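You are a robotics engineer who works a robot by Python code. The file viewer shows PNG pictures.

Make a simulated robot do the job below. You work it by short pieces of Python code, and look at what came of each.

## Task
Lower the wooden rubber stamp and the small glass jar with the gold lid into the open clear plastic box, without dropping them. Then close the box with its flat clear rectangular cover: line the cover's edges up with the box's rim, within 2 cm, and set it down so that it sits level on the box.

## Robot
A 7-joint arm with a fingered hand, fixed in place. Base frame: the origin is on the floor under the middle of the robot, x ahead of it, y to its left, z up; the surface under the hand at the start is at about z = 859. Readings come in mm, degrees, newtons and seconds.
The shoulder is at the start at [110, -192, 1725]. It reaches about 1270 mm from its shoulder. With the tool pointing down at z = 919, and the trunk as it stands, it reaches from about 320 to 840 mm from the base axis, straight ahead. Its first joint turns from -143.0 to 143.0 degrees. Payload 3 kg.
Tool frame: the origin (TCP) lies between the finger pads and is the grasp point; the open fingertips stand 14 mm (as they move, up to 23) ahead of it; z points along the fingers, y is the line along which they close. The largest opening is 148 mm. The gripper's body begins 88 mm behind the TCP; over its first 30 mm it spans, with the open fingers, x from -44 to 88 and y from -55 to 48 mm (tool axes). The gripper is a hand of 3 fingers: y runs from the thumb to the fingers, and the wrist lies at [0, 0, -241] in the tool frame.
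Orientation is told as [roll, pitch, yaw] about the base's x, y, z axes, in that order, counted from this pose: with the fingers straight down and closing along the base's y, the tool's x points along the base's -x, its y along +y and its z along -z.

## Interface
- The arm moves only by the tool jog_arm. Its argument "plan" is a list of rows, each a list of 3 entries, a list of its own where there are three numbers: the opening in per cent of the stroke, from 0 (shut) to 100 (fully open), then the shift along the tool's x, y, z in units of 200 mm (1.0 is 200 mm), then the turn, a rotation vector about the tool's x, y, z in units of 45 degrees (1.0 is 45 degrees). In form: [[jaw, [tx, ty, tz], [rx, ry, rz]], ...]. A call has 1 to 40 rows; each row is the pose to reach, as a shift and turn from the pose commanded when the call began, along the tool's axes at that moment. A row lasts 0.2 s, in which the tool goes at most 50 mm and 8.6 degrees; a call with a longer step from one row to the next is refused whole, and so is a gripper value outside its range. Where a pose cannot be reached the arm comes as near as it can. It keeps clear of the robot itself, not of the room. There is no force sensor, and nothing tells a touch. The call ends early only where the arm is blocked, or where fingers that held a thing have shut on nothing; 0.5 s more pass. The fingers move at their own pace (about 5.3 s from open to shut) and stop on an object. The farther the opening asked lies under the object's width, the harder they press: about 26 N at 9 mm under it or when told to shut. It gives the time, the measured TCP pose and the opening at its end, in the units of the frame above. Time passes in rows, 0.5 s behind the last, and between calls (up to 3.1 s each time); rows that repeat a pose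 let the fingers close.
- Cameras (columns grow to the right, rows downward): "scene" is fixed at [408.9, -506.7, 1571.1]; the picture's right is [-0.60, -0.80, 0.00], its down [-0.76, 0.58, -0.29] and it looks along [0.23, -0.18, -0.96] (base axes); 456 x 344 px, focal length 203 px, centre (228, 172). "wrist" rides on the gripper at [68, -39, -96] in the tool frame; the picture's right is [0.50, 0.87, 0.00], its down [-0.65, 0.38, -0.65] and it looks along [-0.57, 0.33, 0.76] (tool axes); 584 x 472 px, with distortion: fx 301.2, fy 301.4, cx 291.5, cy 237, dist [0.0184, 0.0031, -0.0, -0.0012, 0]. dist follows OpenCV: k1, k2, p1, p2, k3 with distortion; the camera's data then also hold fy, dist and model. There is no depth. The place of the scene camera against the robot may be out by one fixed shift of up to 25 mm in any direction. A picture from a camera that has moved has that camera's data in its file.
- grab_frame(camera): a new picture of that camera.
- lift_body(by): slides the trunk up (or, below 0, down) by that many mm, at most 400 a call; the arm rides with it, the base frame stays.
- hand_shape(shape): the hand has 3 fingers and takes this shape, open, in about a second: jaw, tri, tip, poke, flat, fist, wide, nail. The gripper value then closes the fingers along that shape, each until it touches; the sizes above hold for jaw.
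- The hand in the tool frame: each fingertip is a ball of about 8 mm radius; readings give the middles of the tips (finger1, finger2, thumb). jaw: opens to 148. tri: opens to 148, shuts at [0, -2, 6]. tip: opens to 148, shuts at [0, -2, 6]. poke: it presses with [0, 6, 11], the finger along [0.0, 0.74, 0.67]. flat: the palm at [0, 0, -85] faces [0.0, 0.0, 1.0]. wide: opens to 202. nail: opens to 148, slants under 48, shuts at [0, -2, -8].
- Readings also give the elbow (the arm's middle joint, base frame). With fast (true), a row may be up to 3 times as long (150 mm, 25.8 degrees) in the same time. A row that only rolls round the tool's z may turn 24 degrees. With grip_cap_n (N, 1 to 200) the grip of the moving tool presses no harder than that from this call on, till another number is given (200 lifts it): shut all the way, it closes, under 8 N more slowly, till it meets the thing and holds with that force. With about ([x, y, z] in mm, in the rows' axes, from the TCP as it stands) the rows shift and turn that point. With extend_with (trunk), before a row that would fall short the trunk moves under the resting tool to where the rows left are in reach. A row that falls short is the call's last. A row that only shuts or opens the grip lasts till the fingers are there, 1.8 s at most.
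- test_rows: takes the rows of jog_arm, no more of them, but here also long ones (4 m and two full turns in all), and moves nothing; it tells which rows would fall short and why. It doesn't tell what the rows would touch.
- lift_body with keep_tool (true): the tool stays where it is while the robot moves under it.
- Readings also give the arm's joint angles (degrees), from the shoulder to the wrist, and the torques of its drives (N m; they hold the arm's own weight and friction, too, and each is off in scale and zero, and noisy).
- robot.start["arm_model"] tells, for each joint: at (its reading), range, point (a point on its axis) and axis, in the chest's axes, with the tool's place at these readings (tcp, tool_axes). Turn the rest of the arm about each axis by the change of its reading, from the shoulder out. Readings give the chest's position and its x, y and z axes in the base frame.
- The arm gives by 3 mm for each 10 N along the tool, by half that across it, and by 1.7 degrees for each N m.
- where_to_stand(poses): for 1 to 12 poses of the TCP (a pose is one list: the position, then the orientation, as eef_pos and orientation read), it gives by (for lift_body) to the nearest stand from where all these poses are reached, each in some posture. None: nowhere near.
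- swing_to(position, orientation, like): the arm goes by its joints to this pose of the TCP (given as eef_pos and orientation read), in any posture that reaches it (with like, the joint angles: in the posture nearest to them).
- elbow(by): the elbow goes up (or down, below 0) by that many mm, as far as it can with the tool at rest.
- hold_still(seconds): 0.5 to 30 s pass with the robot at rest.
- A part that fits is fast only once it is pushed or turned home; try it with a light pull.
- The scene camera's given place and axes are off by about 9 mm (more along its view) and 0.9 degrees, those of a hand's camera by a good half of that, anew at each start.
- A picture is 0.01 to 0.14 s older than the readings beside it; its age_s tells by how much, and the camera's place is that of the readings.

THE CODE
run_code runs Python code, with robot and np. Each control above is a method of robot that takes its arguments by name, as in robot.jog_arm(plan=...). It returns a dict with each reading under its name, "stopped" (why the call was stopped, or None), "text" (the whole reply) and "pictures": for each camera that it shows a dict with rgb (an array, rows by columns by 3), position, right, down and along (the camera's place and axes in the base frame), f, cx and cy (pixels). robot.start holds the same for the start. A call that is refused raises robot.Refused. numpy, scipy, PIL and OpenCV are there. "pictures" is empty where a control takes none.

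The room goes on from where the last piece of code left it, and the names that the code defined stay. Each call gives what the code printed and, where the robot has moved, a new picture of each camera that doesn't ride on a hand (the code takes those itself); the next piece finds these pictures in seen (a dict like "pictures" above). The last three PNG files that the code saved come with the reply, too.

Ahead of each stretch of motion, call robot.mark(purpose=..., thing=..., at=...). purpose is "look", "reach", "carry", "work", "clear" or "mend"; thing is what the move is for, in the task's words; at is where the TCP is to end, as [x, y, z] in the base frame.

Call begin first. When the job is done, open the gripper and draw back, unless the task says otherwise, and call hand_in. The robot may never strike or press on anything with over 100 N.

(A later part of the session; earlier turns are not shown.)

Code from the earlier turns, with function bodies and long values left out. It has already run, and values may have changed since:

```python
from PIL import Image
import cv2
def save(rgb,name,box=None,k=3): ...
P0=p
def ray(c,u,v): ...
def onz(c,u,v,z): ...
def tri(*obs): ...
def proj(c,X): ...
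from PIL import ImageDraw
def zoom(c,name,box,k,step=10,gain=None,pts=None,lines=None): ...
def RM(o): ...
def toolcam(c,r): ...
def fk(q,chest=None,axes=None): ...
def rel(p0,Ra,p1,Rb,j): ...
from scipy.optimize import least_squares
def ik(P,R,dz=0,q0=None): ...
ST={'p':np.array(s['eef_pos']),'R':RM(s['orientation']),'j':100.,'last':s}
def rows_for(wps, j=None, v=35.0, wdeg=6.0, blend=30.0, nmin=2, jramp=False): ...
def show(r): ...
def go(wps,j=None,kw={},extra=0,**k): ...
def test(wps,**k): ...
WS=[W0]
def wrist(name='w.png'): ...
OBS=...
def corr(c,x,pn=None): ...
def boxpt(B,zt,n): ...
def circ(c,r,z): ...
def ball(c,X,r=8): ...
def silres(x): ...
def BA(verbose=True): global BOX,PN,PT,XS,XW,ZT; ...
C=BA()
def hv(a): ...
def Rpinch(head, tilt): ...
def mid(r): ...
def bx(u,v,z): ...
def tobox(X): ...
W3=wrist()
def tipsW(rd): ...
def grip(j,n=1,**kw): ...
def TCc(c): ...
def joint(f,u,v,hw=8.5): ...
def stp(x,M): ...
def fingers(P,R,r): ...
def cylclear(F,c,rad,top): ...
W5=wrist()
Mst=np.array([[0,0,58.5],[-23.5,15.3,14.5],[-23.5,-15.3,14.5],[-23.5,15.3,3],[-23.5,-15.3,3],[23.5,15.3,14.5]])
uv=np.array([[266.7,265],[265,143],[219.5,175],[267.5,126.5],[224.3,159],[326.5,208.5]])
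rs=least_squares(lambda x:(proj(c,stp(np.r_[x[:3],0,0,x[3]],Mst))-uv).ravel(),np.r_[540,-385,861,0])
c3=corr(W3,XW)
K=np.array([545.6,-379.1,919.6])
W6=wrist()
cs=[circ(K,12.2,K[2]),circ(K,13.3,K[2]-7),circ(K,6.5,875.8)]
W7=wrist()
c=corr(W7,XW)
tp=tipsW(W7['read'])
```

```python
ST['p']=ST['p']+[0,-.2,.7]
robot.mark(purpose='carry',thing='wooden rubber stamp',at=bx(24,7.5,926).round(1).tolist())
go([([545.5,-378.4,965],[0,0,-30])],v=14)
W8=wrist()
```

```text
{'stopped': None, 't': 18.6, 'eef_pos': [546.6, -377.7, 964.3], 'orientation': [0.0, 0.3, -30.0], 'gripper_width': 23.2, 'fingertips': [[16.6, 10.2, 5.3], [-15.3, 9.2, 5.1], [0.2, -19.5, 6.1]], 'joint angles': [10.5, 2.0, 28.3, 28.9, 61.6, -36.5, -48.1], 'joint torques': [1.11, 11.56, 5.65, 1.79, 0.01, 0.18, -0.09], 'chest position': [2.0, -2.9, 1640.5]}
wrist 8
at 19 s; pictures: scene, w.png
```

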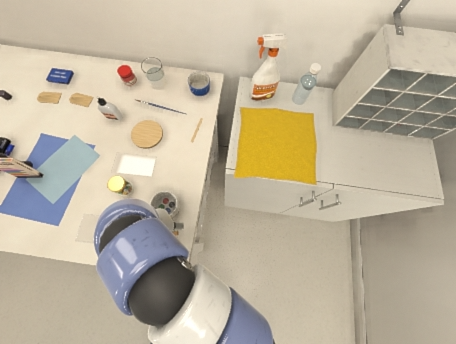

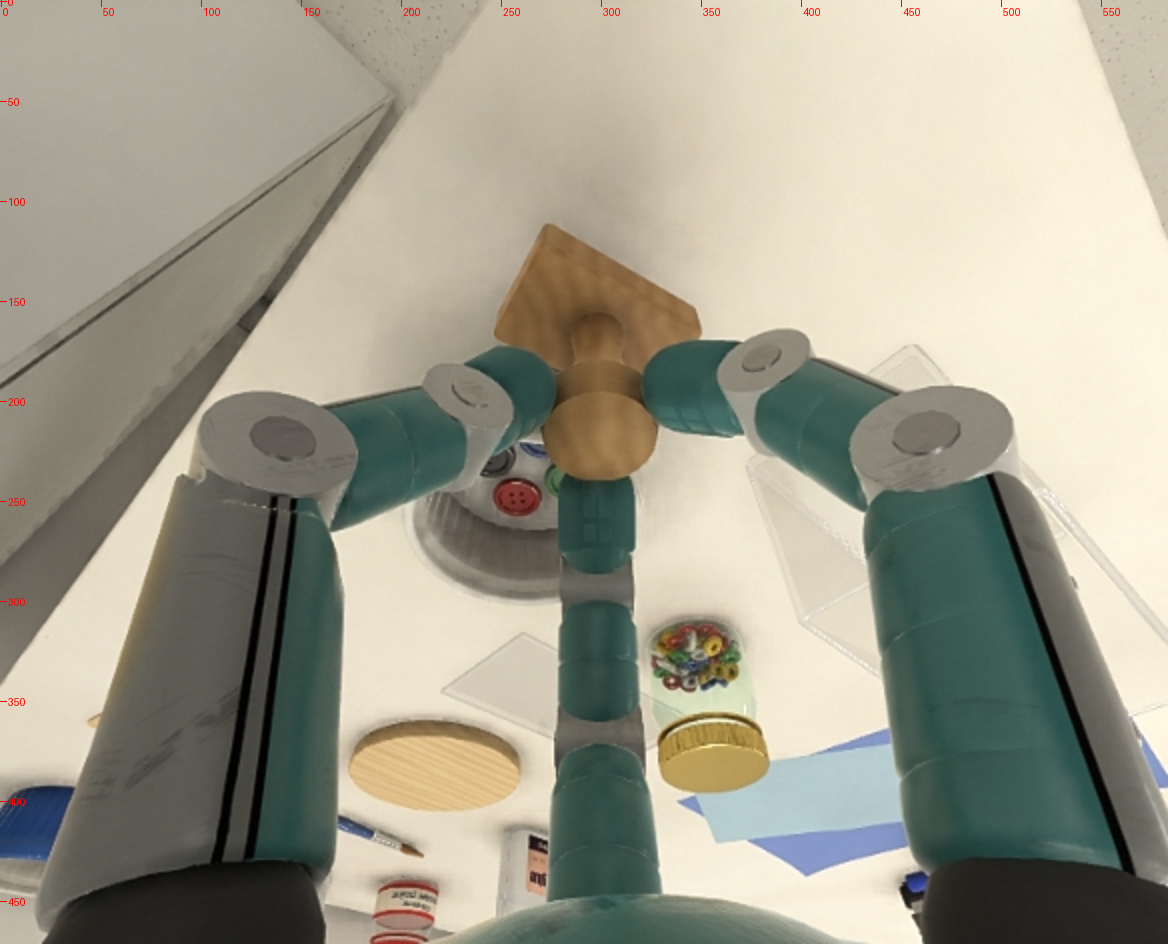

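```python
wp=[([553,-365,1028],[0,0,-15]),(bx(24,7.5,1028),[0,0,47.4]),(bx(24,7.5,975),None)]
if test(wp,v=22,blend=18):
    go(wp,v=22,wdeg=7,blend=18)
    W9=wrist()
    def boxlines(c,t=2):
        L,Wd,H=BOX[3:]
        return [proj(c,np.vstack([np.linspace(bx(a*(L/2-d),b*(Wd/2-d),z),bx(a2*(L/2-d),b2*(Wd/2-d),z),12) for (a,b),(a2,b2) in zip([(1,1),(1,-1),(-1,-1),(-1,1)],[(1,-1),(-1,-1),(-1,1),(1,1)])])) for d,z in ((0,ZT+H),(0,ZT))]
    c=corr(W9,XW);zoom(c,'a.png',(0,0,584,472),2,step=50,gain=(100,255),lines=boxlines(c))
```

```text
every row is in reach
fingertips at the last pose, as now bent (base frame): [[649.0, -214.0, 969.0], [672.0, -191.0, 969.0], [682.0, -221.0, 968.0]]
{'stopped': None, 't': 22.4, 'eef_pos': [666.9, -206.7, 973.6], 'orientation': [0.2, 0.1, 47.6], 'gripper_width': 24.3, 'fingertips': [[16.6, 10.2, 5.3], [-16.4, 8.2, 4.6], [-0.7, -18.9, 5.0]], 'joint angles': [-22.0, 4.9, 29.3, 23.6, 59.6, -35.6, -111.8], 'joint torques': [1.39, 12.93, 8.14, 1.95, -0.18, -0.16, -0.02], 'chest position': [3.1, -2.0, 1640.2]}
wrist 9
at 22 s; pictures: scene, w.png, a.png
```

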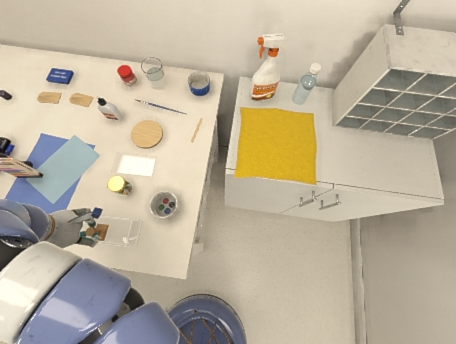

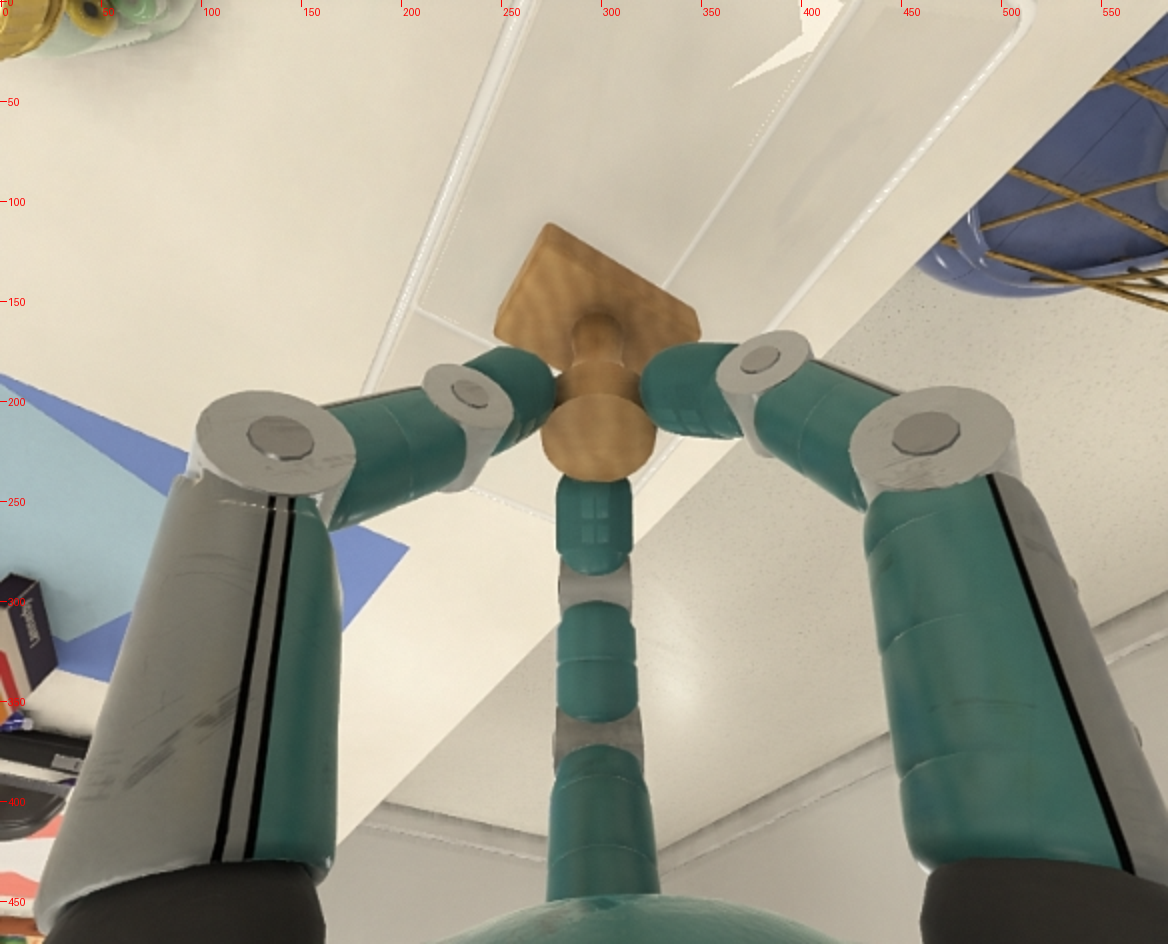

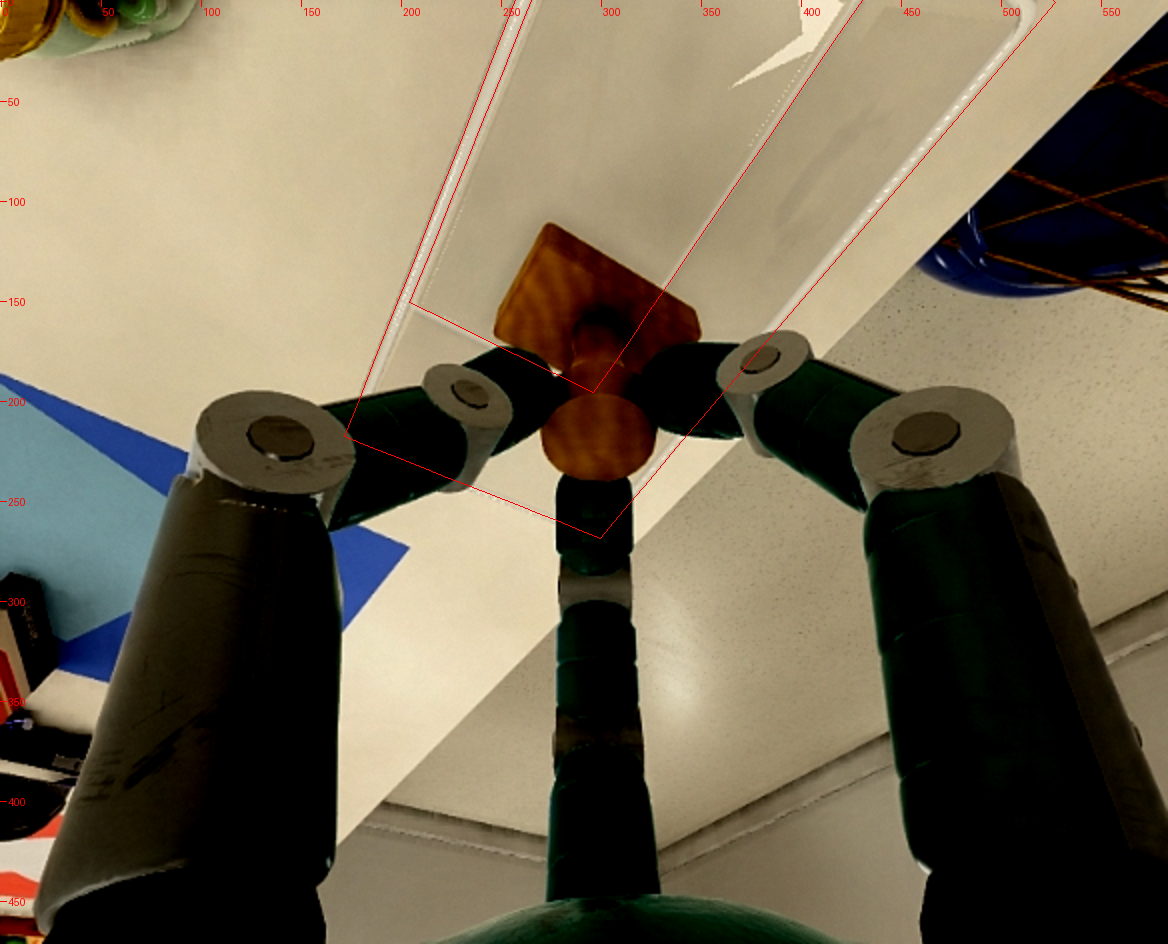

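```python
def rect(c,name,z,ur=(-90,90),vr=(-55,55),k=6,gain=(150,255),frame=None):
    U,V=np.meshgrid(np.arange(ur[0],ur[1],1/k),np.arange(vr[1],vr[0],-1/k))
    o,a=(BOX[:2],BOX[2]) if frame is None else frame
    X=np.r_[o[:2],z]+U.reshape(-1,1)*hv(a)+V.reshape(-1,1)*hv(a+90)
    m=proj(c,X).reshape(*U.shape,2).astype(np.float32)
    im=cv2.remap(c['rgb'],m[...,0],m[...,1],cv2.INTER_CUBIC)
    im=Image.fromarray(np.clip((im.astype(float)-gain[0])*255/(gain[1]-gain[0]),0,255).astype(np.uint8));d=ImageDraw.Draw(im)
    for u in range(-200,200,10):
        x=(u-ur[0])*k;d.line([x,0,x,6],fill='red');d.text((x+2,6),str(u),fill='red')
        y=(vr[1]-u)*k;d.line([0,y,6,y],fill='red');d.text((8,y-5),str(u),fill='red')
    im.save(name)
rect(c,'a.png',943)
def boxclear(F,t=2.3):
    L,Wd,H=BOX[3:];out=[]
    for f in F:
        q=tobox(f);du=np.abs(q[:,0])-(L/2-t/2);dv=np.abs(q[:,1])-(Wd/2-t/2)
        sd=np.hypot(np.maximum(du,0),np.maximum(dv,0))+np.minimum(np.maximum(du,dv),0)
        out.append(round(float((np.hypot(np.maximum(np.abs(sd)-t/2,0),np.maximum(q[:,2]-ZT-H,0))-8.5).min()),1))
    return out
print(tobox(W9['read']['eef_pos']))
for z in (929,927,925,923):
    print(z,[(r_,boxclear(fingers(bx(25,7.5,z),RM([0,0,47.4]),r_))) for r_ in (19,22,24)])
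print(joint('t',470,393,8),joint('t',280,438,8.7),joint('f',760,359,8),joint('f',926,433,8.7))
```

```text
[[ 24.43   9.03 973.6 ]]
929 [(19, [2.4, 2.4, 3.2]), (22, [1.2, 1.2, 1.4]), (24, [0.3, 0.3, 0.2])]
927 [(19, [1.9, 1.9, 2.1]), (22, [0.7, 0.7, 0.3]), (24, [-0.1, -0.1, -0.9])]
925 [(19, [1.5, 1.5, 0.8]), (22, [0.4, 0.4, -0.9]), (24, [-0.3, -0.4, -2.2])]
923 [(19, [1.1, 1.1, -0.4]), (22, [0.0, 0.0, -2.1]), (24, [-0.8, -0.8, -3.2])]
[ 29.38 -14.1 ] [ 49.75 -40.5 ] [35.29 -8.84] [ 48.78 -39.67]
at 22 s; pictures: a.png
```

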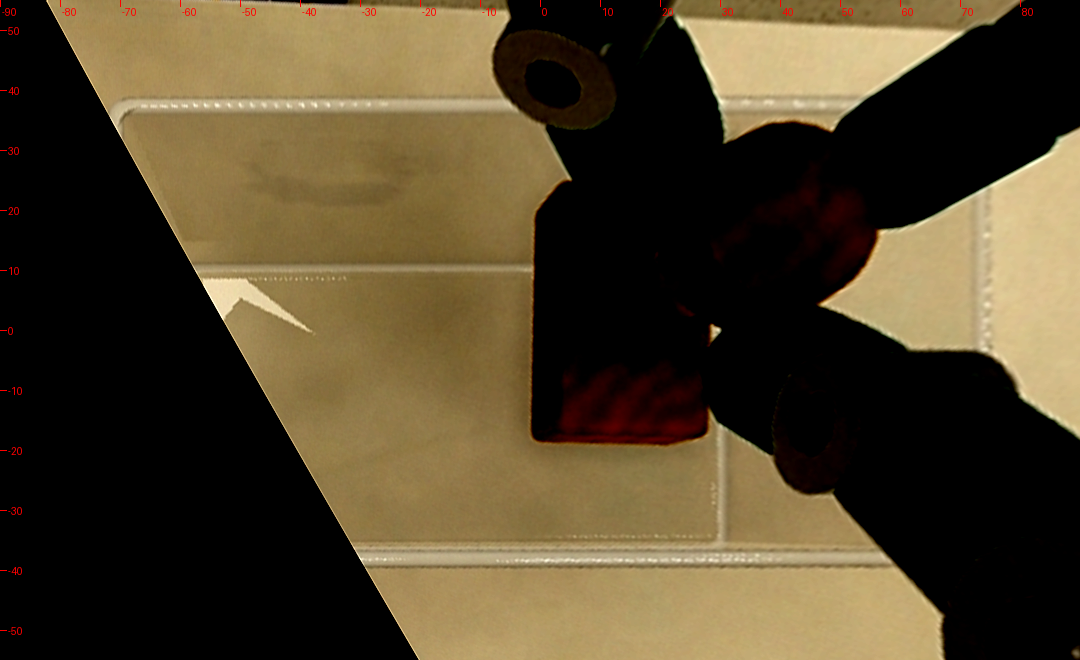

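```python
CP=np.mean([toolcam(c_,c_['read'])['position'] for c_ in WS],0);print(CP,np.std([toolcam(c_,c_['read'])['position'] for c_ in WS],0))
def tcpcam(c_): return np.array(c_['position'])-RM(c_['read']['orientation'])@CP
print(tobox(tcpcam(W9)),tobox(ST['p']))
ST['p']=.7*tcpcam(W9)+.3*np.array(W9['read']['eef_pos'])
go([(bx(26.5,7.4,950),None),(bx(26.5,7.4,927),None)],v=9,blend=5)
W10=wrist();c=corr(W10,XW);print(tobox(tcpcam(W10)),tobox(W10['read']['eef_pos']))
rect(c,'a.png',943)
```

```text
[ 66.6  -38.98 -96.26] [0.69 0.72 0.42]
[[ 23.86   8.28 973.16]] [[ 24.    7.5 975. ]]
{'stopped': None, 't': 24.3, 'eef_pos': [670.9, -206.6, 929.7], 'orientation': [0.2, 0.1, 47.6], 'gripper_width': 24.7, 'fingertips': [[16.6, 10.2, 5.3], [-16.4, 8.2, 4.6], [-0.7, -18.9, 5.0]], 'joint angles': [-27.4, 4.2, 29.1, 21.2, 57.3, -33.4, -114.6], 'joint torques': [1.01, 11.9, 9.15, 2.26, -0.2, -0.15, -0.02], 'chest position': [3.1, -2.0, 1640.5]}
wrist 10
[[ 26.02   5.79 928.76]] [[ 27.21   6.16 929.7 ]]
at 24 s; pictures: scene, w.png, a.png
```

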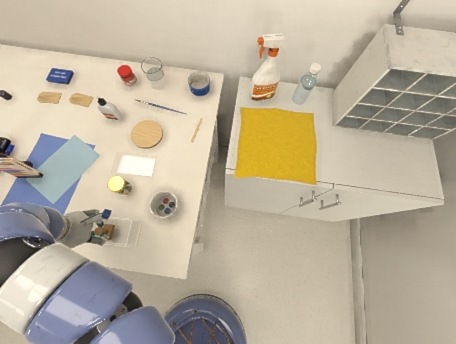

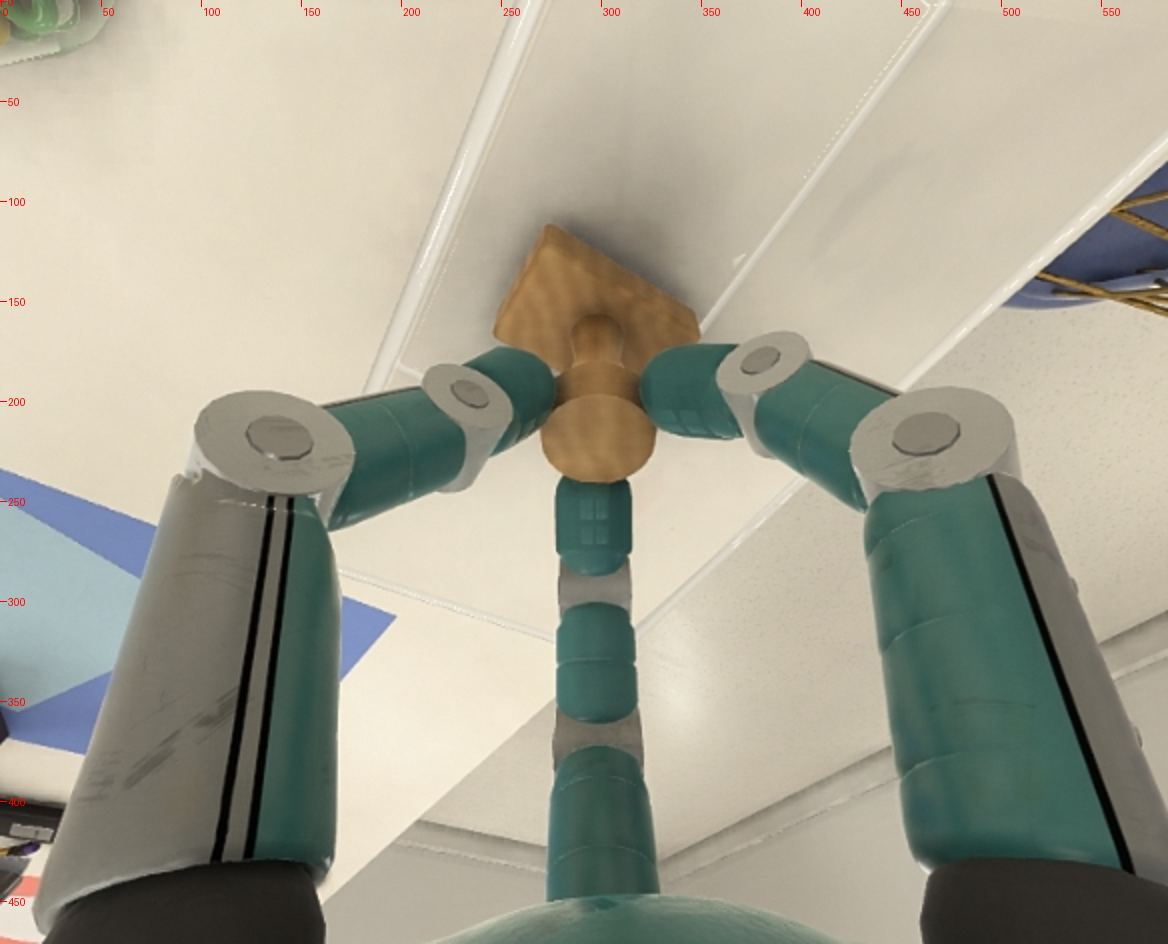

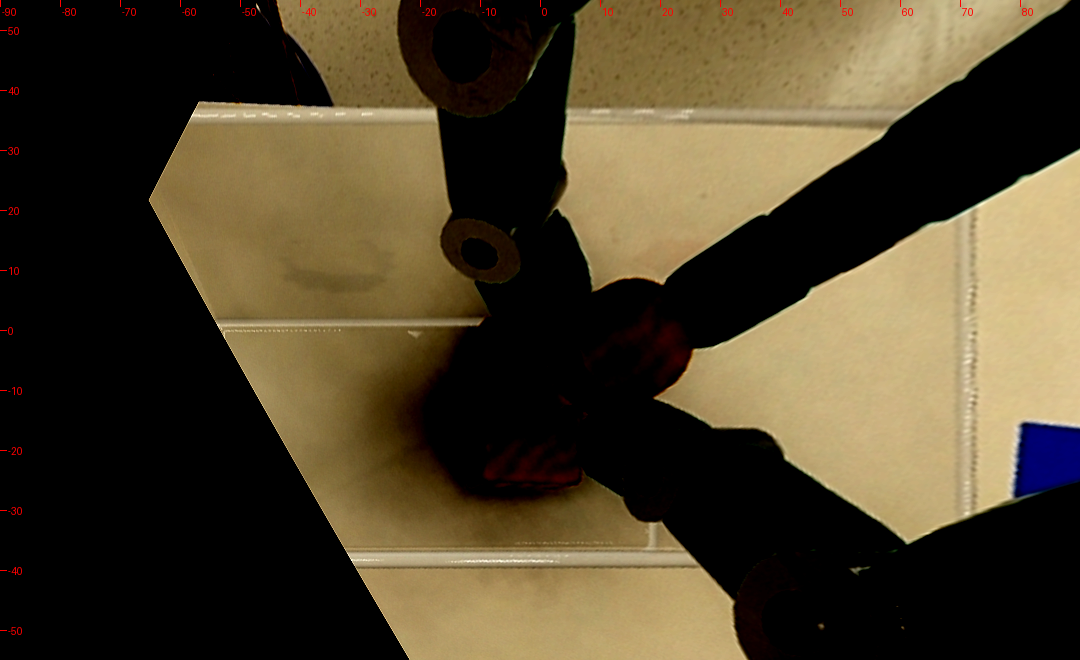

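```python
def corner(c_,uv,w=4):
    g=cv2.cvtColor(c_['rgb'],cv2.COLOR_RGB2GRAY).astype(np.float32)
    return tuple(cv2.cornerSubPix(g,np.array([[uv]],np.float32),(w,w),(-1,-1),(3,30,.01))[0,0].astype(float))
OBS['T_blue2'][9]=corner(W9,(204.5,273.7));OBS['T_blue2'][10]=corner(W10,(198.3,308.2));print(OBS['T_blue2'])
OBS['T_teal2'][9]=(33.3,320.3)
OBS['red'][6]=(270.8,285.6);OBS['red'][8]=(258.7,248.3)
OBS['jar'][6]=(395.5,428.8);OBS['jar'][8]=(357,383.5)
OBS['T_ca'][6]=(240,380);OBS['T_ca'][8]=(220.5,345);OBS['T_cb'][8]=(261,315.8)
OBS['cd'][6]=(338.5,411.5)
OBS['T_cc']={6:(383,389)}; OBS['T_cc'][0]=(380.3,352.3);OBS['T_cc'][2]=(279.5,382.8)
OBS['T_blue'][8]=(338.5,400.7)
OBS['b_bot_nl'][3]=(319,228);OBS['b_bot_nl'][5]=(331.8,285.3);OBS['b_bot_nl'][6]=(401,258);OBS['stamp'][3]=(277.3,254.7)
OBS['T_blue2'][3]=corner(W3,(411.7,260))
C=BA()
rect(C[9],'a.png',ZT+BOX[5]);rect(C[10],'b.png',ZT+BOX[5]);print(PN)
```

```text
{'S': (58.5, 225.5), 0: (465.5, 362.5), 1: (448, 333.3), 9: (np.float64(204.613037109375), np.float64(273.4282531738281)), 10: (np.float64(198.16165161132812), np.float64(307.67681884765625))}
XW [-3.73 -1.97 -0.31 -0.47  0.6   0.23] [0.58 0.44 0.77 0.11 0.15 0.14] 
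XS [ 12.9   -1.67 -11.94  -0.51  -0.74   0.27] 
ZT 862.0561999551121 1.0892589914128532 
BOX [ 658.05 -230.03   47.3   148.18   77.91   81.6 ] [1.06 0.97 0.22 1.19 0.51 0.52]
jar [ 771.6 -317.9  930.8] {'S': 0.5, 0: 0.4, 1: 0.6, 6: 0.3, 8: 0.6}
stamp [ 536.8 -391.2  919.2] {'S': 0.4, 0: 0.4, 1: 0.6, 2: 0.3, 3: 0.3}
T_ca [ 812.2 -468.5  863.1] {'S': 0.8, 0: 0.5, 1: 0.2, 6: 1.0, 8: 0.6}
T_cb [ 755.  -414.1  862.6] {'S': 0.0, 0: 0.8, 1: 0.2, 2: 0.1, 8: 0.2}
cc [ 857.8 -302.   863.4] {'S': 0.1, 0: 0.1}
cd [ 912.2 -358.5  866.7] {'S': 0.3, 0: 0.3, 1: 0.2, 2: 0.7, 6: 0.3}
T_teal [ 942.1 -301.3  862. ] {'S': 0.2, 0: 0.3}
T_blue [ 989.8 -305.9  861.8] {'S': 0.3, 0: 0.4, 8: 0.2}
T_blue2 [784.8 -83.3 862.2] {'S': 2.1, 0: 1.6, 1: 1.3, 9: 1.3, 10: 0.3, 3: 0.1}
T_teal2 [879.7 -88.  861.6] {'S': 2.4, 0: 2.1, 1: 2.6, 2: 1.7, 9: 87.4}
T_stick1 [ 783.8 -604.2  861.4] {'S': 0.4, 0: 1.2, 1: 0.9}
T_corner [ 404.9 -329.5  862.1] {'S': 0.8, 1: 0.1}
ram [ 629.  -402.   902.7] {'S': 0.3, 0: 0.2, 1: 0.2}
green [ 638.3 -385.5  869.7] {'S': 0.1, 0: 0.4, 1: 0.1, 2: 0.2}
b_bot_nr [ 579.2 -258.1  862.1] {'S': 0.7, 0: 0.4, 1: 0.0, 2: 0.7}
b_bot_nl [ 636.4 -310.9  862.1] {'S': 0.5, 1: 0.5, 2: 0.3, 3: 0.7, 5: 0.6, 6: 1.1}
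b_top_nl [ 636.4 -310.9  943.7] {'S': 0.4, 0: 0.4, 1: 0.4, 2: 1.1}
b_top_nr [ 579.2 -258.1  943.7] {1: 0.7}
b_top_fl [ 736.9 -202.   943.7] {'S': 0.2, 0: 0.5, 1: 0.5, 2: 0.8}
b_top_fr [ 679.7 -149.2  943.7] {'S': 0.5, 1: 0.7}
red [ 646.9 -408.4  869.9] {1: 0.2, 2: 0.5, 6: 0.5, 8: 0.2}
s1 [ 510.1 -396.3  874.4] {1: 1.0, 2: 0.6, 0: 0.2}
s2 [ 530.6 -418.1  875.7] {1: 0.5, 2: 0.2, 0: 0.3}
s3 [ 542.4 -363.6  875.5] {1: 0.1, 2: 0.0}
T_cc [ 857.8 -304.   862.5] {6: 0.7, 0: 0.5, 2: 0.2}
{0: array([-0.18, -0.06, -0.18, -0.04,  0.03, -0.02]), 1: array([-0.6 , -0.75,  0.2 , -0.12, -0.02, -0.02]), 2: array([ 0.27,  0.35,  0.44,  0.1 , -0.03,  0.  ]), 3: array([ 0.15, -0.01, -0.01, -0.01, -0.02, -0.06]), 5: array([-0.04,  0.72,  0.36,  0.05, -0.03,  0.06]), 6: array([ 0.72, -0.01, -0.56, -0.01,  0.05,  0.09]), 8: array([ 0.13, -0.46,  0.38, -0.  , -0.06, -0.1 ]), 9: array([-0.43, -0.04, -1.28, -0.09,  0.27,  0.03]), 10: array([-0.01,  0.24,  0.28,  0.05, -0.02,  0.02])}
at 24 s; pictures: a.png, b.png
```

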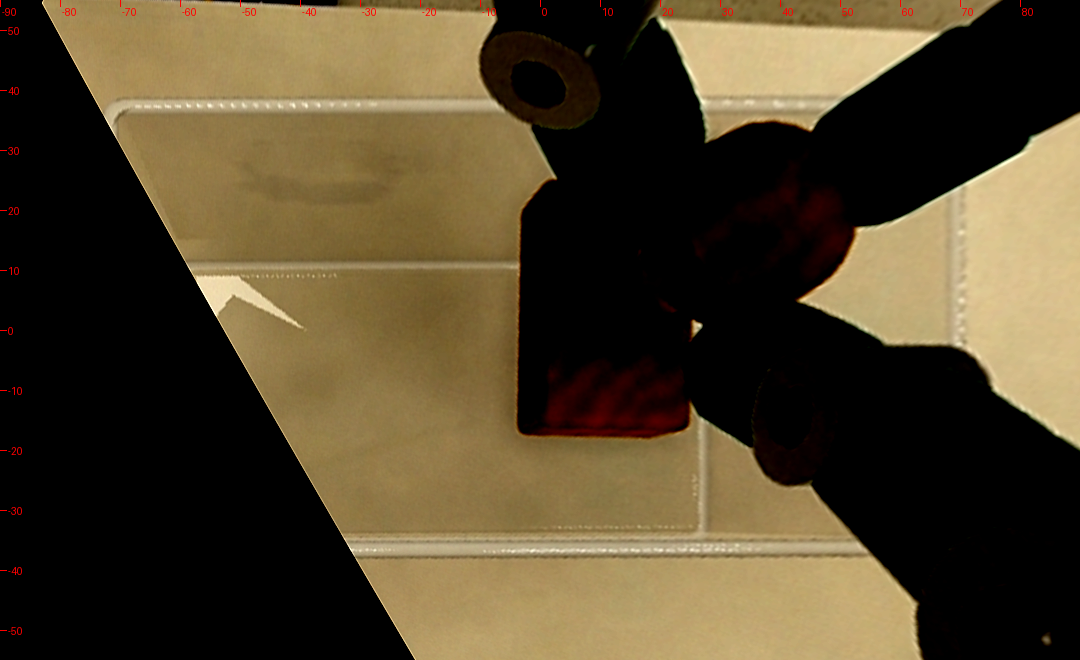

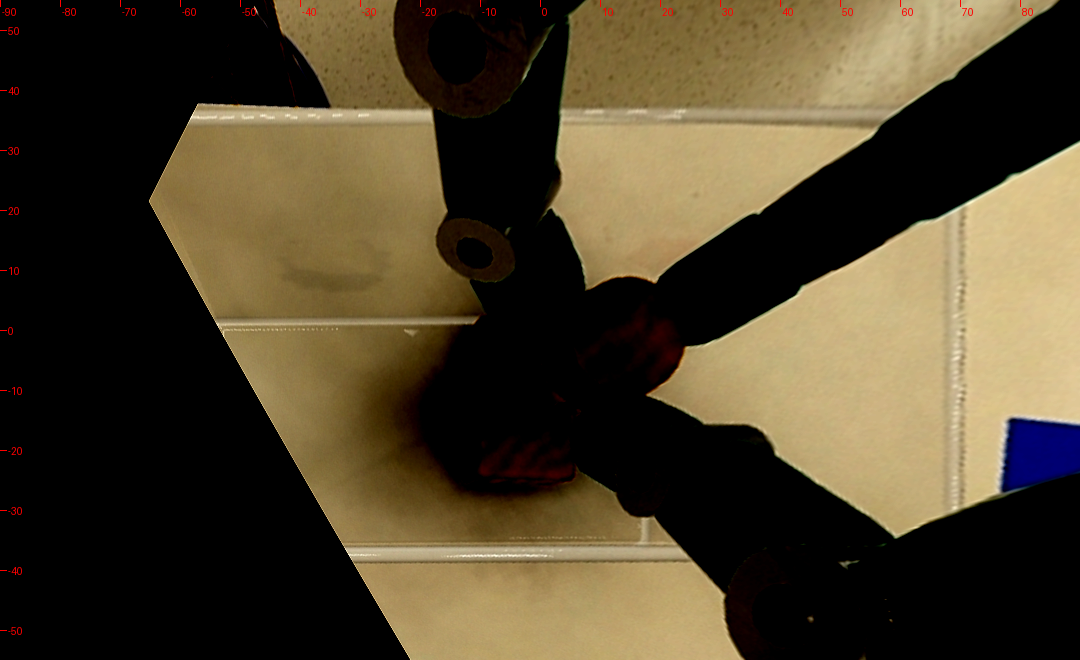

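```python
zr=ZT+BOX[5]
LOBS=[]
def addl(v,kind,pts,c_=None,z=None):
    for u_,v_ in pts: LOBS.append((v,kind,proj(C[v] if c_ is None else c_,bx(u_,v_,zr if z is None else z))[0]))
addl(9,'v+',[(-60,39),(-20,39),(40,39)]);addl(9,'v-',[(-25,-37.7),(45,-37.7)]);addl(9,'u+',[(71,0),(71,20)])
addl(10,'v+',[(-50,37.7),(10,37.2),(50,37)]);addl(10,'v-',[(-25,-38.4),(20,-38.4)]);addl(10,'u+',[(70.7,-25),(70.7,15)])
addl(9,'v+b',[(-30,11)]);addl(9,'u+b',[(27,-25)]);addl(10,'v+b',[(-30,1.7)]);addl(10,'u+b',[(17.3,-33)])
del OBS['T_teal2'][9]
def BA(verbose=True):
    global XW,XS,ZT,BOX,PT,PN
    names=[n for n in OBS if not n.startswith('b_')];views=sorted({v for o in OBS.values() for v in o if v!='S'}|{l[0] for l in LOBS})
    x0=np.r_[XW,XS,ZT,BOX,np.zeros(6*len(views)),np.concatenate([PT[n] if n in PT else tri(*[((P0 if v=='S' else WS[v]),*uv) for v,uv in OBS[n].items()])[0] for n in names])]
    def un(x):
        pn=dict(zip(views,x[19:19+6*len(views)].reshape(-1,6)))
        pts=dict(zip(names,x[19+6*len(views):].reshape(-1,3)))
        for n in OBS:
            if n.startswith('b_'): pts[n]=boxpt(x[13:19],x[12],n)
        cams={v:corr(WS[v],x[:6],pn[v]) for v in views};cams['S']=corr(P0,x[6:12])
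        return pn,pts,cams
    cache={}
    def f(x):
        pn,pts,cams=un(x)
        key=x[:6].tobytes()
        if key not in cache: cache[key]=silres(x[:6])/1.2
        r=[x[:3]/3,x[3:6]/.35,x[6:9]/15,x[9:12]/.6,cache[key]]+[np.r_[q[:3]/.6,q[3:]/.1] for q in pn.values()]
        for n,o in OBS.items():
            for v,uv in o.items(): r.append((proj(cams[v],pts[n])[0]-uv)/.6)
            if n.startswith('T_'): r.append([(pts[n][2]-x[12])/.7])
        B=x[13:19]
        for v,kind,uv in LOBS:
            bot=kind.endswith('b');X=onz(cams[v],*uv,x[12]+(2.7 if bot else B[5]-.7))-np.r_[B[:2],0]
            val=X@hv(B[2]+(90 if kind[0]=='v' else 0))*(1 if kind[1]=='+' else -1)
            r.append([(val-(B[4] if kind[0]=='v' else B[3])/2+(2 if bot else 0))/(1.5 if bot else .5)])
        return np.concatenate(r)
    res=least_squares(f,x0,loss='soft_l1',f_scale=2,max_nfev=15);x=res.x
    sd=np.sqrt(np.diag(np.linalg.pinv(res.jac.T@res.jac)))
    XW,XS,ZT,BOX=x[:6],x[6:12],x[12],x[13:19];PN,PT,cams=un(x)
    print('XW',XW,sd[:6],'\nXS',XS,'\nZT',ZT,sd[12],'\nBOX',BOX,sd[13:19],res.fun[-len(LOBS):])
    if verbose:
        for n,o in OBS.items(): print(n,PT[n].round(1),{v:round(float(np.linalg.norm(proj(cams[v],PT[n])[0]-uv)),1) for v,uv in o.items()})
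    return cams
C=BA();print(PN)
for v in (9,10): print(tobox(tcpcam(WS[v])+PN[v][:3]),tobox(WS[v]['read']['eef_pos']))
print(tcpcam(W7),tcpcam(W6)+PN[6][:3])
```

```text
XW [-3.29 -1.83 -1.15 -0.22  0.62  0.22] [0.52 0.39 0.73 0.1  0.13 0.11] 
XS [16.94  2.98 -9.05 -0.96 -0.36  0.34] 
ZT 861.3761339964507 0.9640683165414199 
BOX [ 657.57 -230.18   47.3   148.03   78.04   81.6 ] [0.57 0.67 0.17 0.69 0.46 0.49] [ 0.01  0.16  0.38  0.26  0.31  0.39  0.14  0.53 -0.49 -0.9  -0.09 -0.08  0.3  -0.16  0.27 -0.27  0.2  -0.35]
jar [ 771.  -318.   930.2] {'S': 0.4, 0: 0.3, 1: 0.7, 6: 0.3, 8: 0.6}
stamp [ 536.2 -391.5  919.2] {'S': 0.3, 0: 0.6, 1: 0.6, 2: 0.3, 3: 0.3}
T_ca [ 811.9 -469.   862.7] {'S': 0.8, 0: 0.6, 1: 0.2, 6: 1.1, 8: 0.7}
T_cb [ 754.7 -414.6  862. ] {'S': 0.1, 0: 0.9, 1: 0.2, 2: 0.1, 8: 0.3}
cc [ 856.5 -302.9  863. ] {'S': 0.2, 0: 0.1}
cd [ 911.3 -358.9  865.9] {'S': 0.3, 0: 0.2, 1: 0.1, 2: 0.6, 6: 0.4}
T_teal [ 940.7 -302.   861.3] {'S': 0.3, 0: 0.2}
T_blue [ 988.1 -306.5  861.1] {'S': 0.2, 0: 0.4, 8: 0.3}
T_blue2 [787.  -81.5 861. ] {'S': 0.6, 0: 0.8, 1: 0.1, 9: 0.1, 10: 0.3, 3: 0.5}
T_teal2 [868.8 -95.  861.4] {'S': 0.3, 0: 0.1, 1: 0.1, 2: 0.2}
T_stick1 [ 784.1 -605.   860.9] {'S': 0.4, 0: 0.8, 1: 0.7}
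T_corner [ 403.9 -329.6  861.4] {'S': 0.8, 1: 0.1}
ram [ 628.6 -402.3  902.3] {'S': 0.4, 0: 0.1, 1: 0.2}
green [ 637.7 -385.9  869.4] {'S': 0.1, 0: 0.5, 1: 0.2, 2: 0.2}
b_bot_nr [ 578.7 -258.1  861.4] {'S': 0.5, 0: 0.4, 1: 0.2, 2: 0.8}
b_bot_nl [ 636.  -311.   861.4] {'S': 0.4, 1: 0.6, 2: 0.2, 3: 0.5, 5: 0.6, 6: 1.1}
b_top_nl [ 636. -311.  943.] {'S': 0.4, 0: 0.5, 1: 0.4, 2: 0.7}
b_top_nr [ 578.7 -258.1  943. ] {1: 0.9}
b_top_fl [ 736.4 -202.3  943. ] {'S': 0.2, 0: 0.7, 1: 0.4, 2: 0.2}
b_top_fr [ 679.1 -149.3  943. ] {'S': 0.5, 1: 0.8}
red [ 646.4 -408.8  869.7] {1: 0.2, 2: 0.5, 6: 0.4, 8: 0.1}
s1 [ 509.5 -396.7  874. ] {1: 1.0, 2: 0.6, 0: 0.2}
s2 [ 530.1 -418.6  875.5] {1: 0.6, 2: 0.2, 0: 0.3}
s3 [ 541.8 -363.9  875.2] {1: 0.1, 2: 0.0}
T_cc [ 856.8 -304.4  861.8] {6: 0.7, 0: 0.4, 2: 0.3}
{0: array([-0.06,  0.11,  0.07,  0.04,  0.04,  0.02]), 1: array([-0.5 , -0.62,  0.12, -0.08,  0.01, -0.01]), 2: array([0.3 , 0.44, 0.21, 0.06, 0.05, 0.01]), 3: array([ 0.02, -0.05, -0.18,  0.02, -0.03, -0.05]), 5: array([-0.19,  0.71,  0.12,  0.04,  0.  ,  0.07]), 6: array([ 0.56, -0.13, -0.74, -0.02,  0.07,  0.07]), 8: array([ 0.07, -0.47,  0.24,  0.  , -0.04, -0.1 ]), 9: array([-0.18, -0.23, -0.59, -0.04,  0.01,  0.01]), 10: array([-0.01,  0.25,  0.7 ,  0.07, -0.03,  0.  ])}
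[[ 22.73   8.29 972.56]] [[ 23.59   9.07 973.6 ]]
[[ 25.36   5.99 929.46]] [[ 26.37   6.2  929.7 ]]
[ 545.26 -378.75  923.25] [ 546.28 -379.95  923.77]
at 24 s; pictures: none, as the robot has not moved
```

```python
ST['p']=bx(25.6,6.05,929.4)
go([(bx(26,7.5,926.2),None)],v=3)
robot.mark(purpose='clear',thing='wooden rubber stamp',at=bx(26,7.5,975).round(1).tolist())
grip(19.3,n=2)
W11=wrist();c=corr(W11,XW);print(tobox(tcpcam(W11)),tobox(W11['read']['eef_pos']))
rect(c,'a.png',942.5)
```

```text
{'stopped': None, 't': 25.3, 'eef_pos': [670.2, -205.1, 927.2], 'orientation': [0.2, 0.1, 47.6], 'gripper_width': 25.1, 'fingertips': [[16.6, 10.2, 5.3], [-16.4, 8.2, 4.6], [0.3, -17.8, 5.7]], 'joint angles': [-27.7, 4.2, 29.0, 21.1, 57.0, -33.2, -114.6], 'joint torques': [0.95, 6.69, 6.98, 1.25, -0.09, 0.07, -0.08], 'chest position': [2.7, -2.0, 1640.6]}
{'stopped': None, 't': 25.9, 'eef_pos': [670.2, -204.8, 927.0], 'orientation': [0.1, 0.1, 47.6], 'gripper_width': 27.3, 'fingertips': [[18.1, 10.6, 4.6], [-17.4, 9.1, 4.6], [-0.1, -18.6, 4.9]], 'joint angles': [-27.8, 4.2, 29.0, 21.1, 56.9, -33.2, -114.6], 'joint torques': [1.21, 9.29, 8.63, -0.73, -0.4, 0.59, -0.07], 'chest position': [1.5, -2.4, 1640.6]}
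wrist 11
[[ 25.65   6.77 925.39]] [[ 27.22   7.93 927.  ]]
at 26 s; pictures: scene, w.png, a.png
```

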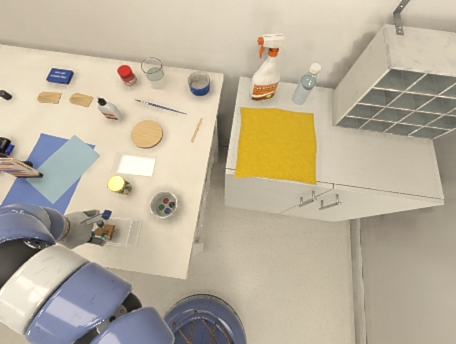

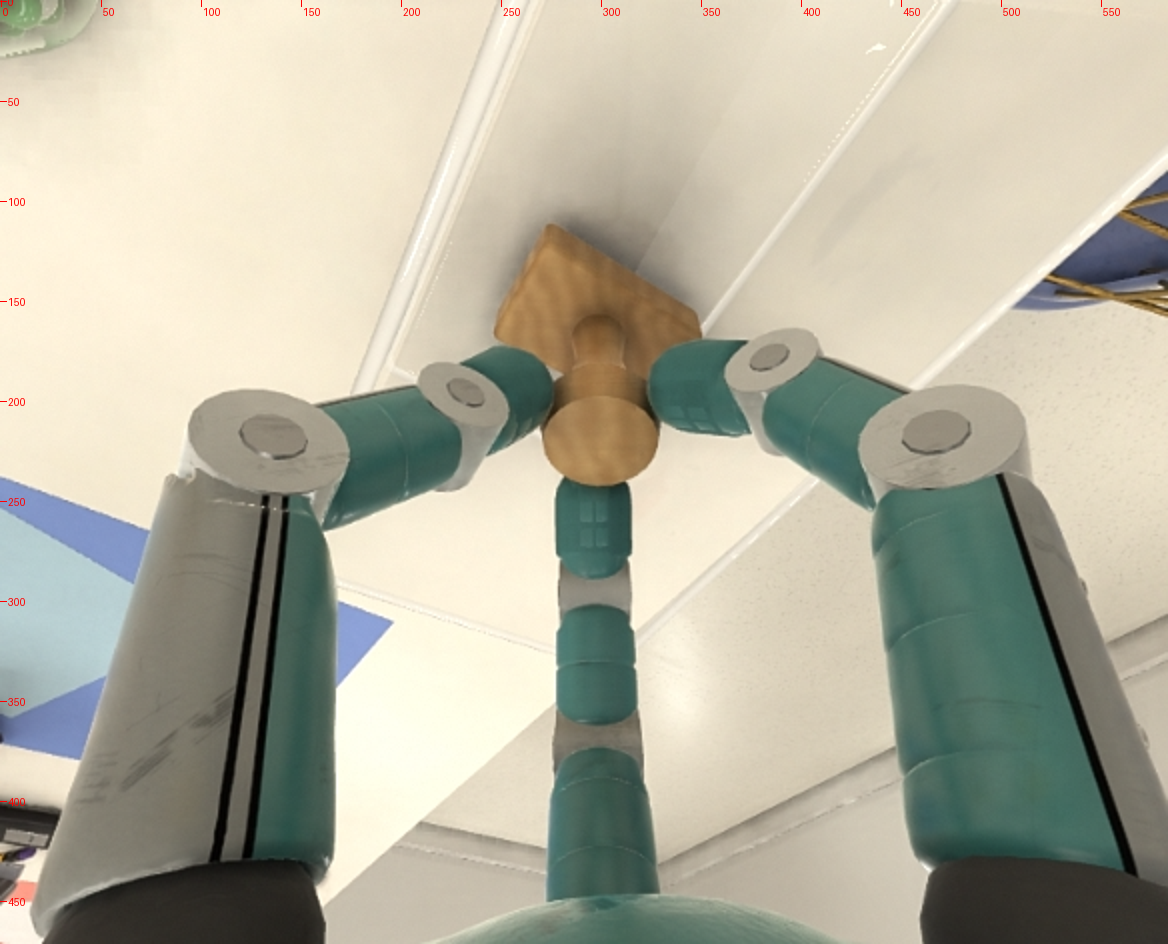

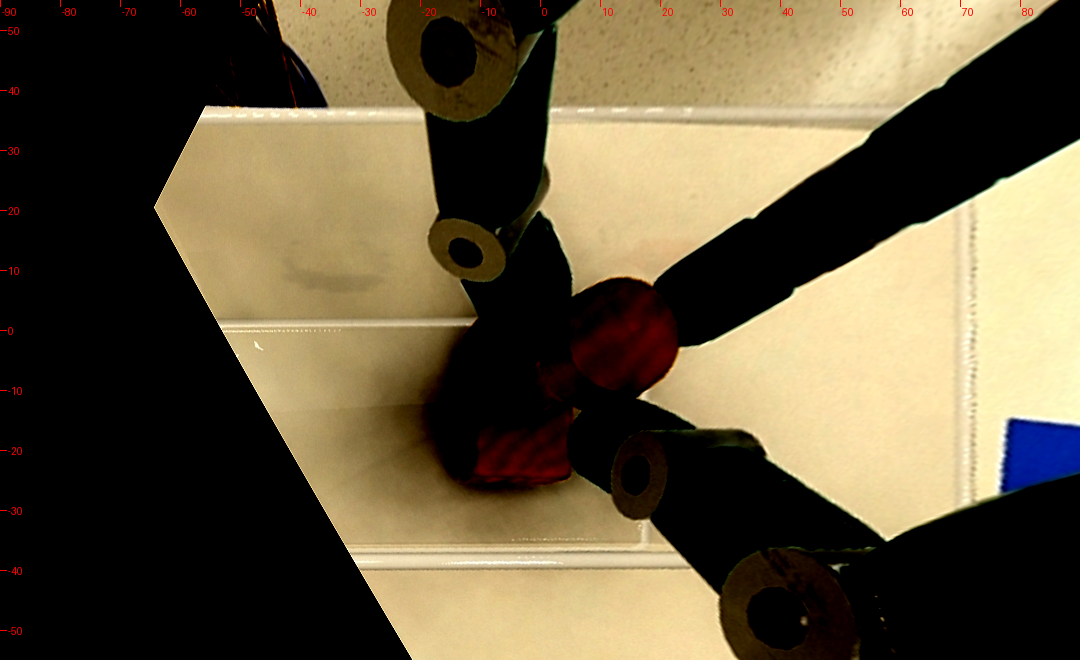

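```python
rows=[rel(ST['p'],ST['R'],bx(26,7.5,z),ST['R'],j) for z,j in ((927.5,19.3),(930,19.3),(934,21.5),(940,21.5),(949,23.6),(960,26),(969,30),(975,34))]
r=robot.jog_arm(plan=rows);ST.update(p=bx(26,7.5,975),j=34,last=r);show(r)
W12=wrist();c=corr(W12,XW);print(tobox(tcpcam(W12)),tobox(W12['read']['eef_pos']))
rect(c,'a.png',942.5)
rect(c,'b.png',878,gain=(0,255))
```

```text
{'stopped': None, 't': 28.1, 'eef_pos': [669.8, -206.2, 973.2], 'orientation': [0.2, 0.0, 47.6], 'gripper_width': 49.2, 'fingertips': [[28.7, 15.8, 6.2], [-28.4, 16.7, 5.6], [0.9, -33.5, 6.4]], 'joint angles': [-22.9, 4.9, 29.6, 23.3, 60.0, -35.5, -112.0], 'joint torques': [1.76, 11.74, 7.99, 1.53, -0.01, 0.1, 0.0], 'chest position': [1.3, -2.1, 1639.8]}
wrist 12
[[ 25.43   6.03 974.07]] [[ 25.92   7.27 973.2 ]]
at 28 s; pictures: scene, w.png, a.png, b.png
```

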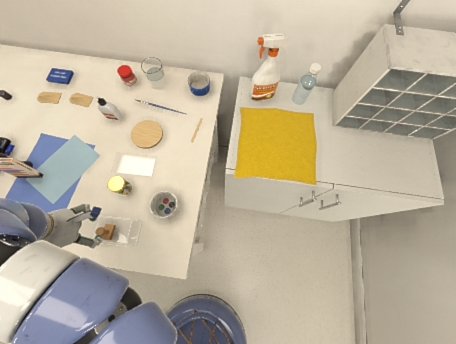

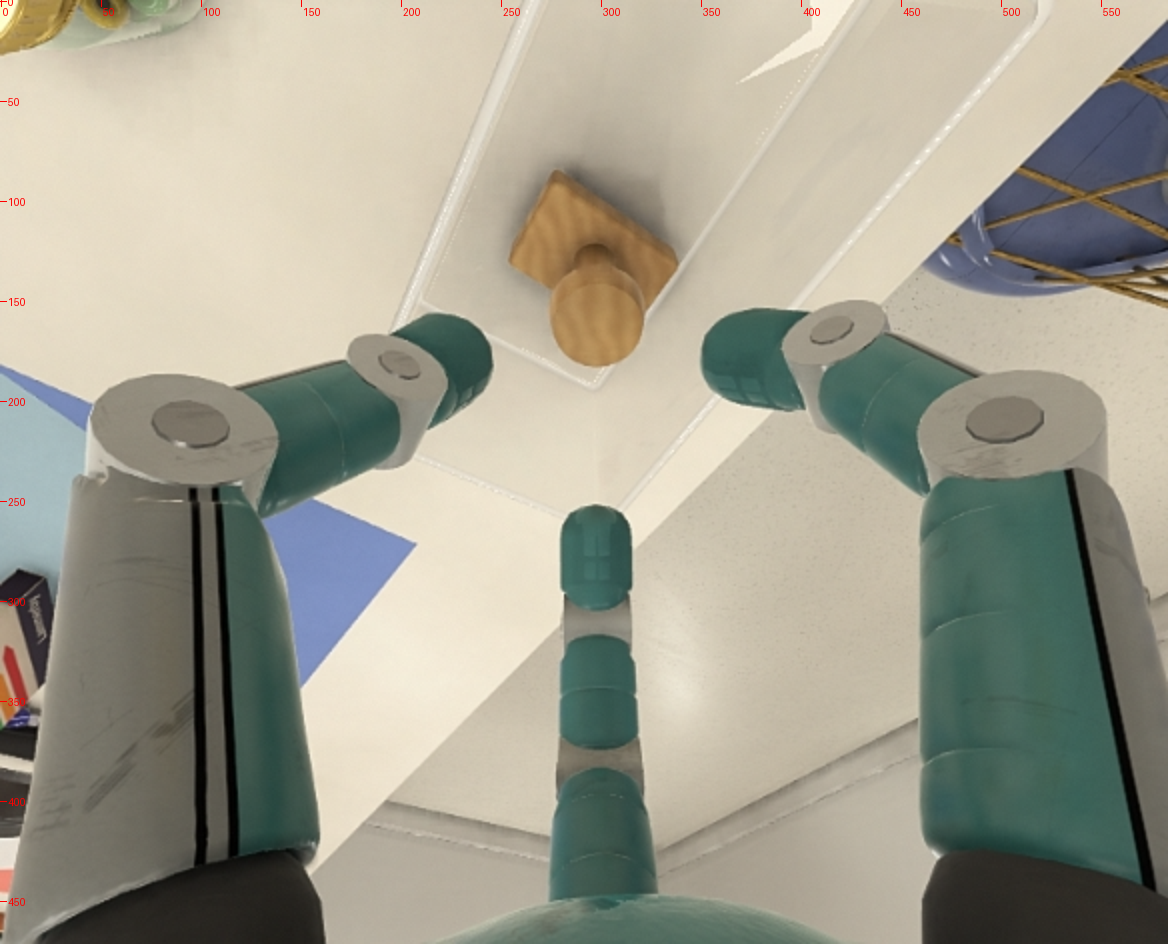

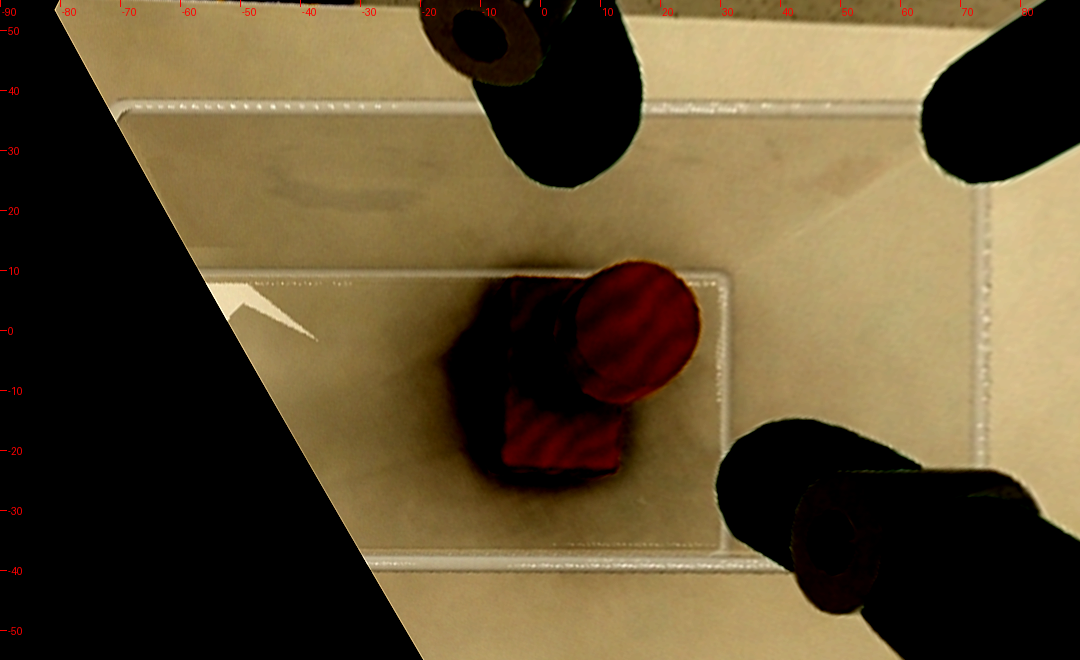

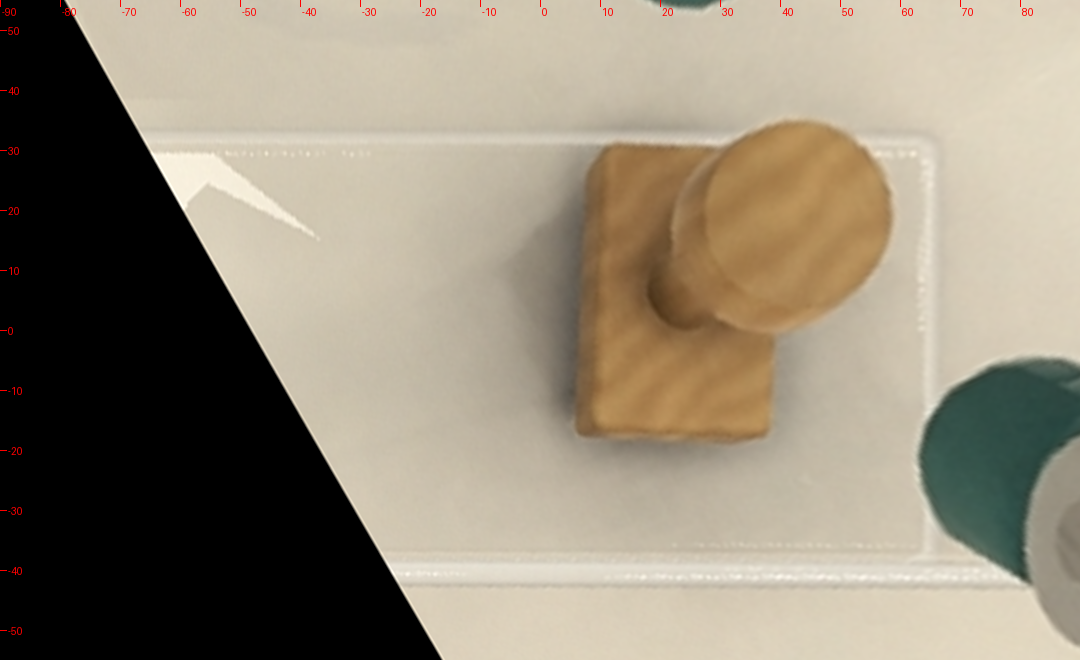

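```python
ST['p']=.5*ST['p']+.25*(tcpcam(W12)+np.array(W12['read']['eef_pos']))
Rj=Rpinch(72.3,0);JAR=np.array([770.5,-318.5,930.5])
Pj=JAR+[0,0,-5]-Rj@mid(38.6);print(Pj)
wp=[(Pj+[0,0,50],Rj),(Pj+[0,0,24],Rj)]
if test(wp,v=20,blend=15):
    robot.mark(purpose='reach',thing='small glass jar with the gold lid',at=Pj.round(1).tolist())
    go(wp,j=54,v=20,blend=15)
    W13=wrist();c=corr(W13,XW)
    cs=[circ(JAR,25.7,JAR[2]),circ(JAR,26,ZT+3)]
    zoom(c,'a.png',(170,80,400,300),5,lines=[proj(c,x) for x in cs])
    zoom(C[6],'b.png',(335,325,445,450),8,lines=[proj(C[6],x) for x in cs+[circ(JAR,25.7,JAR[2]-10)]])
```

```text
[ 752.11 -312.63  931.5 ]
every row is in reach
fingertips at the last pose, as now bent (base frame): [[720.0, -303.0, 949.0], [776.0, -289.0, 949.0], [759.0, -344.0, 949.0]]
{'stopped': None, 't': 30.9, 'eef_pos': [753.0, -314.1, 955.4], 'orientation': [0.0, 0.1, 12.3], 'gripper_width': 79.1, 'fingertips': [[41.0, 23.3, 5.1], [-41.3, 24.5, 5.4], [-0.3, -47.7, 5.9]], 'joint angles': [-30.2, 9.5, 30.0, 13.3, 49.9, -32.4, -103.5], 'joint torques': [1.61, 12.91, 9.29, 4.58, -0.15, -0.39, -0.11], 'chest position': [1.8, -2.0, 1639.5]}
wrist 13
at 31 s; pictures: scene, w.png, a.png, b.png
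```

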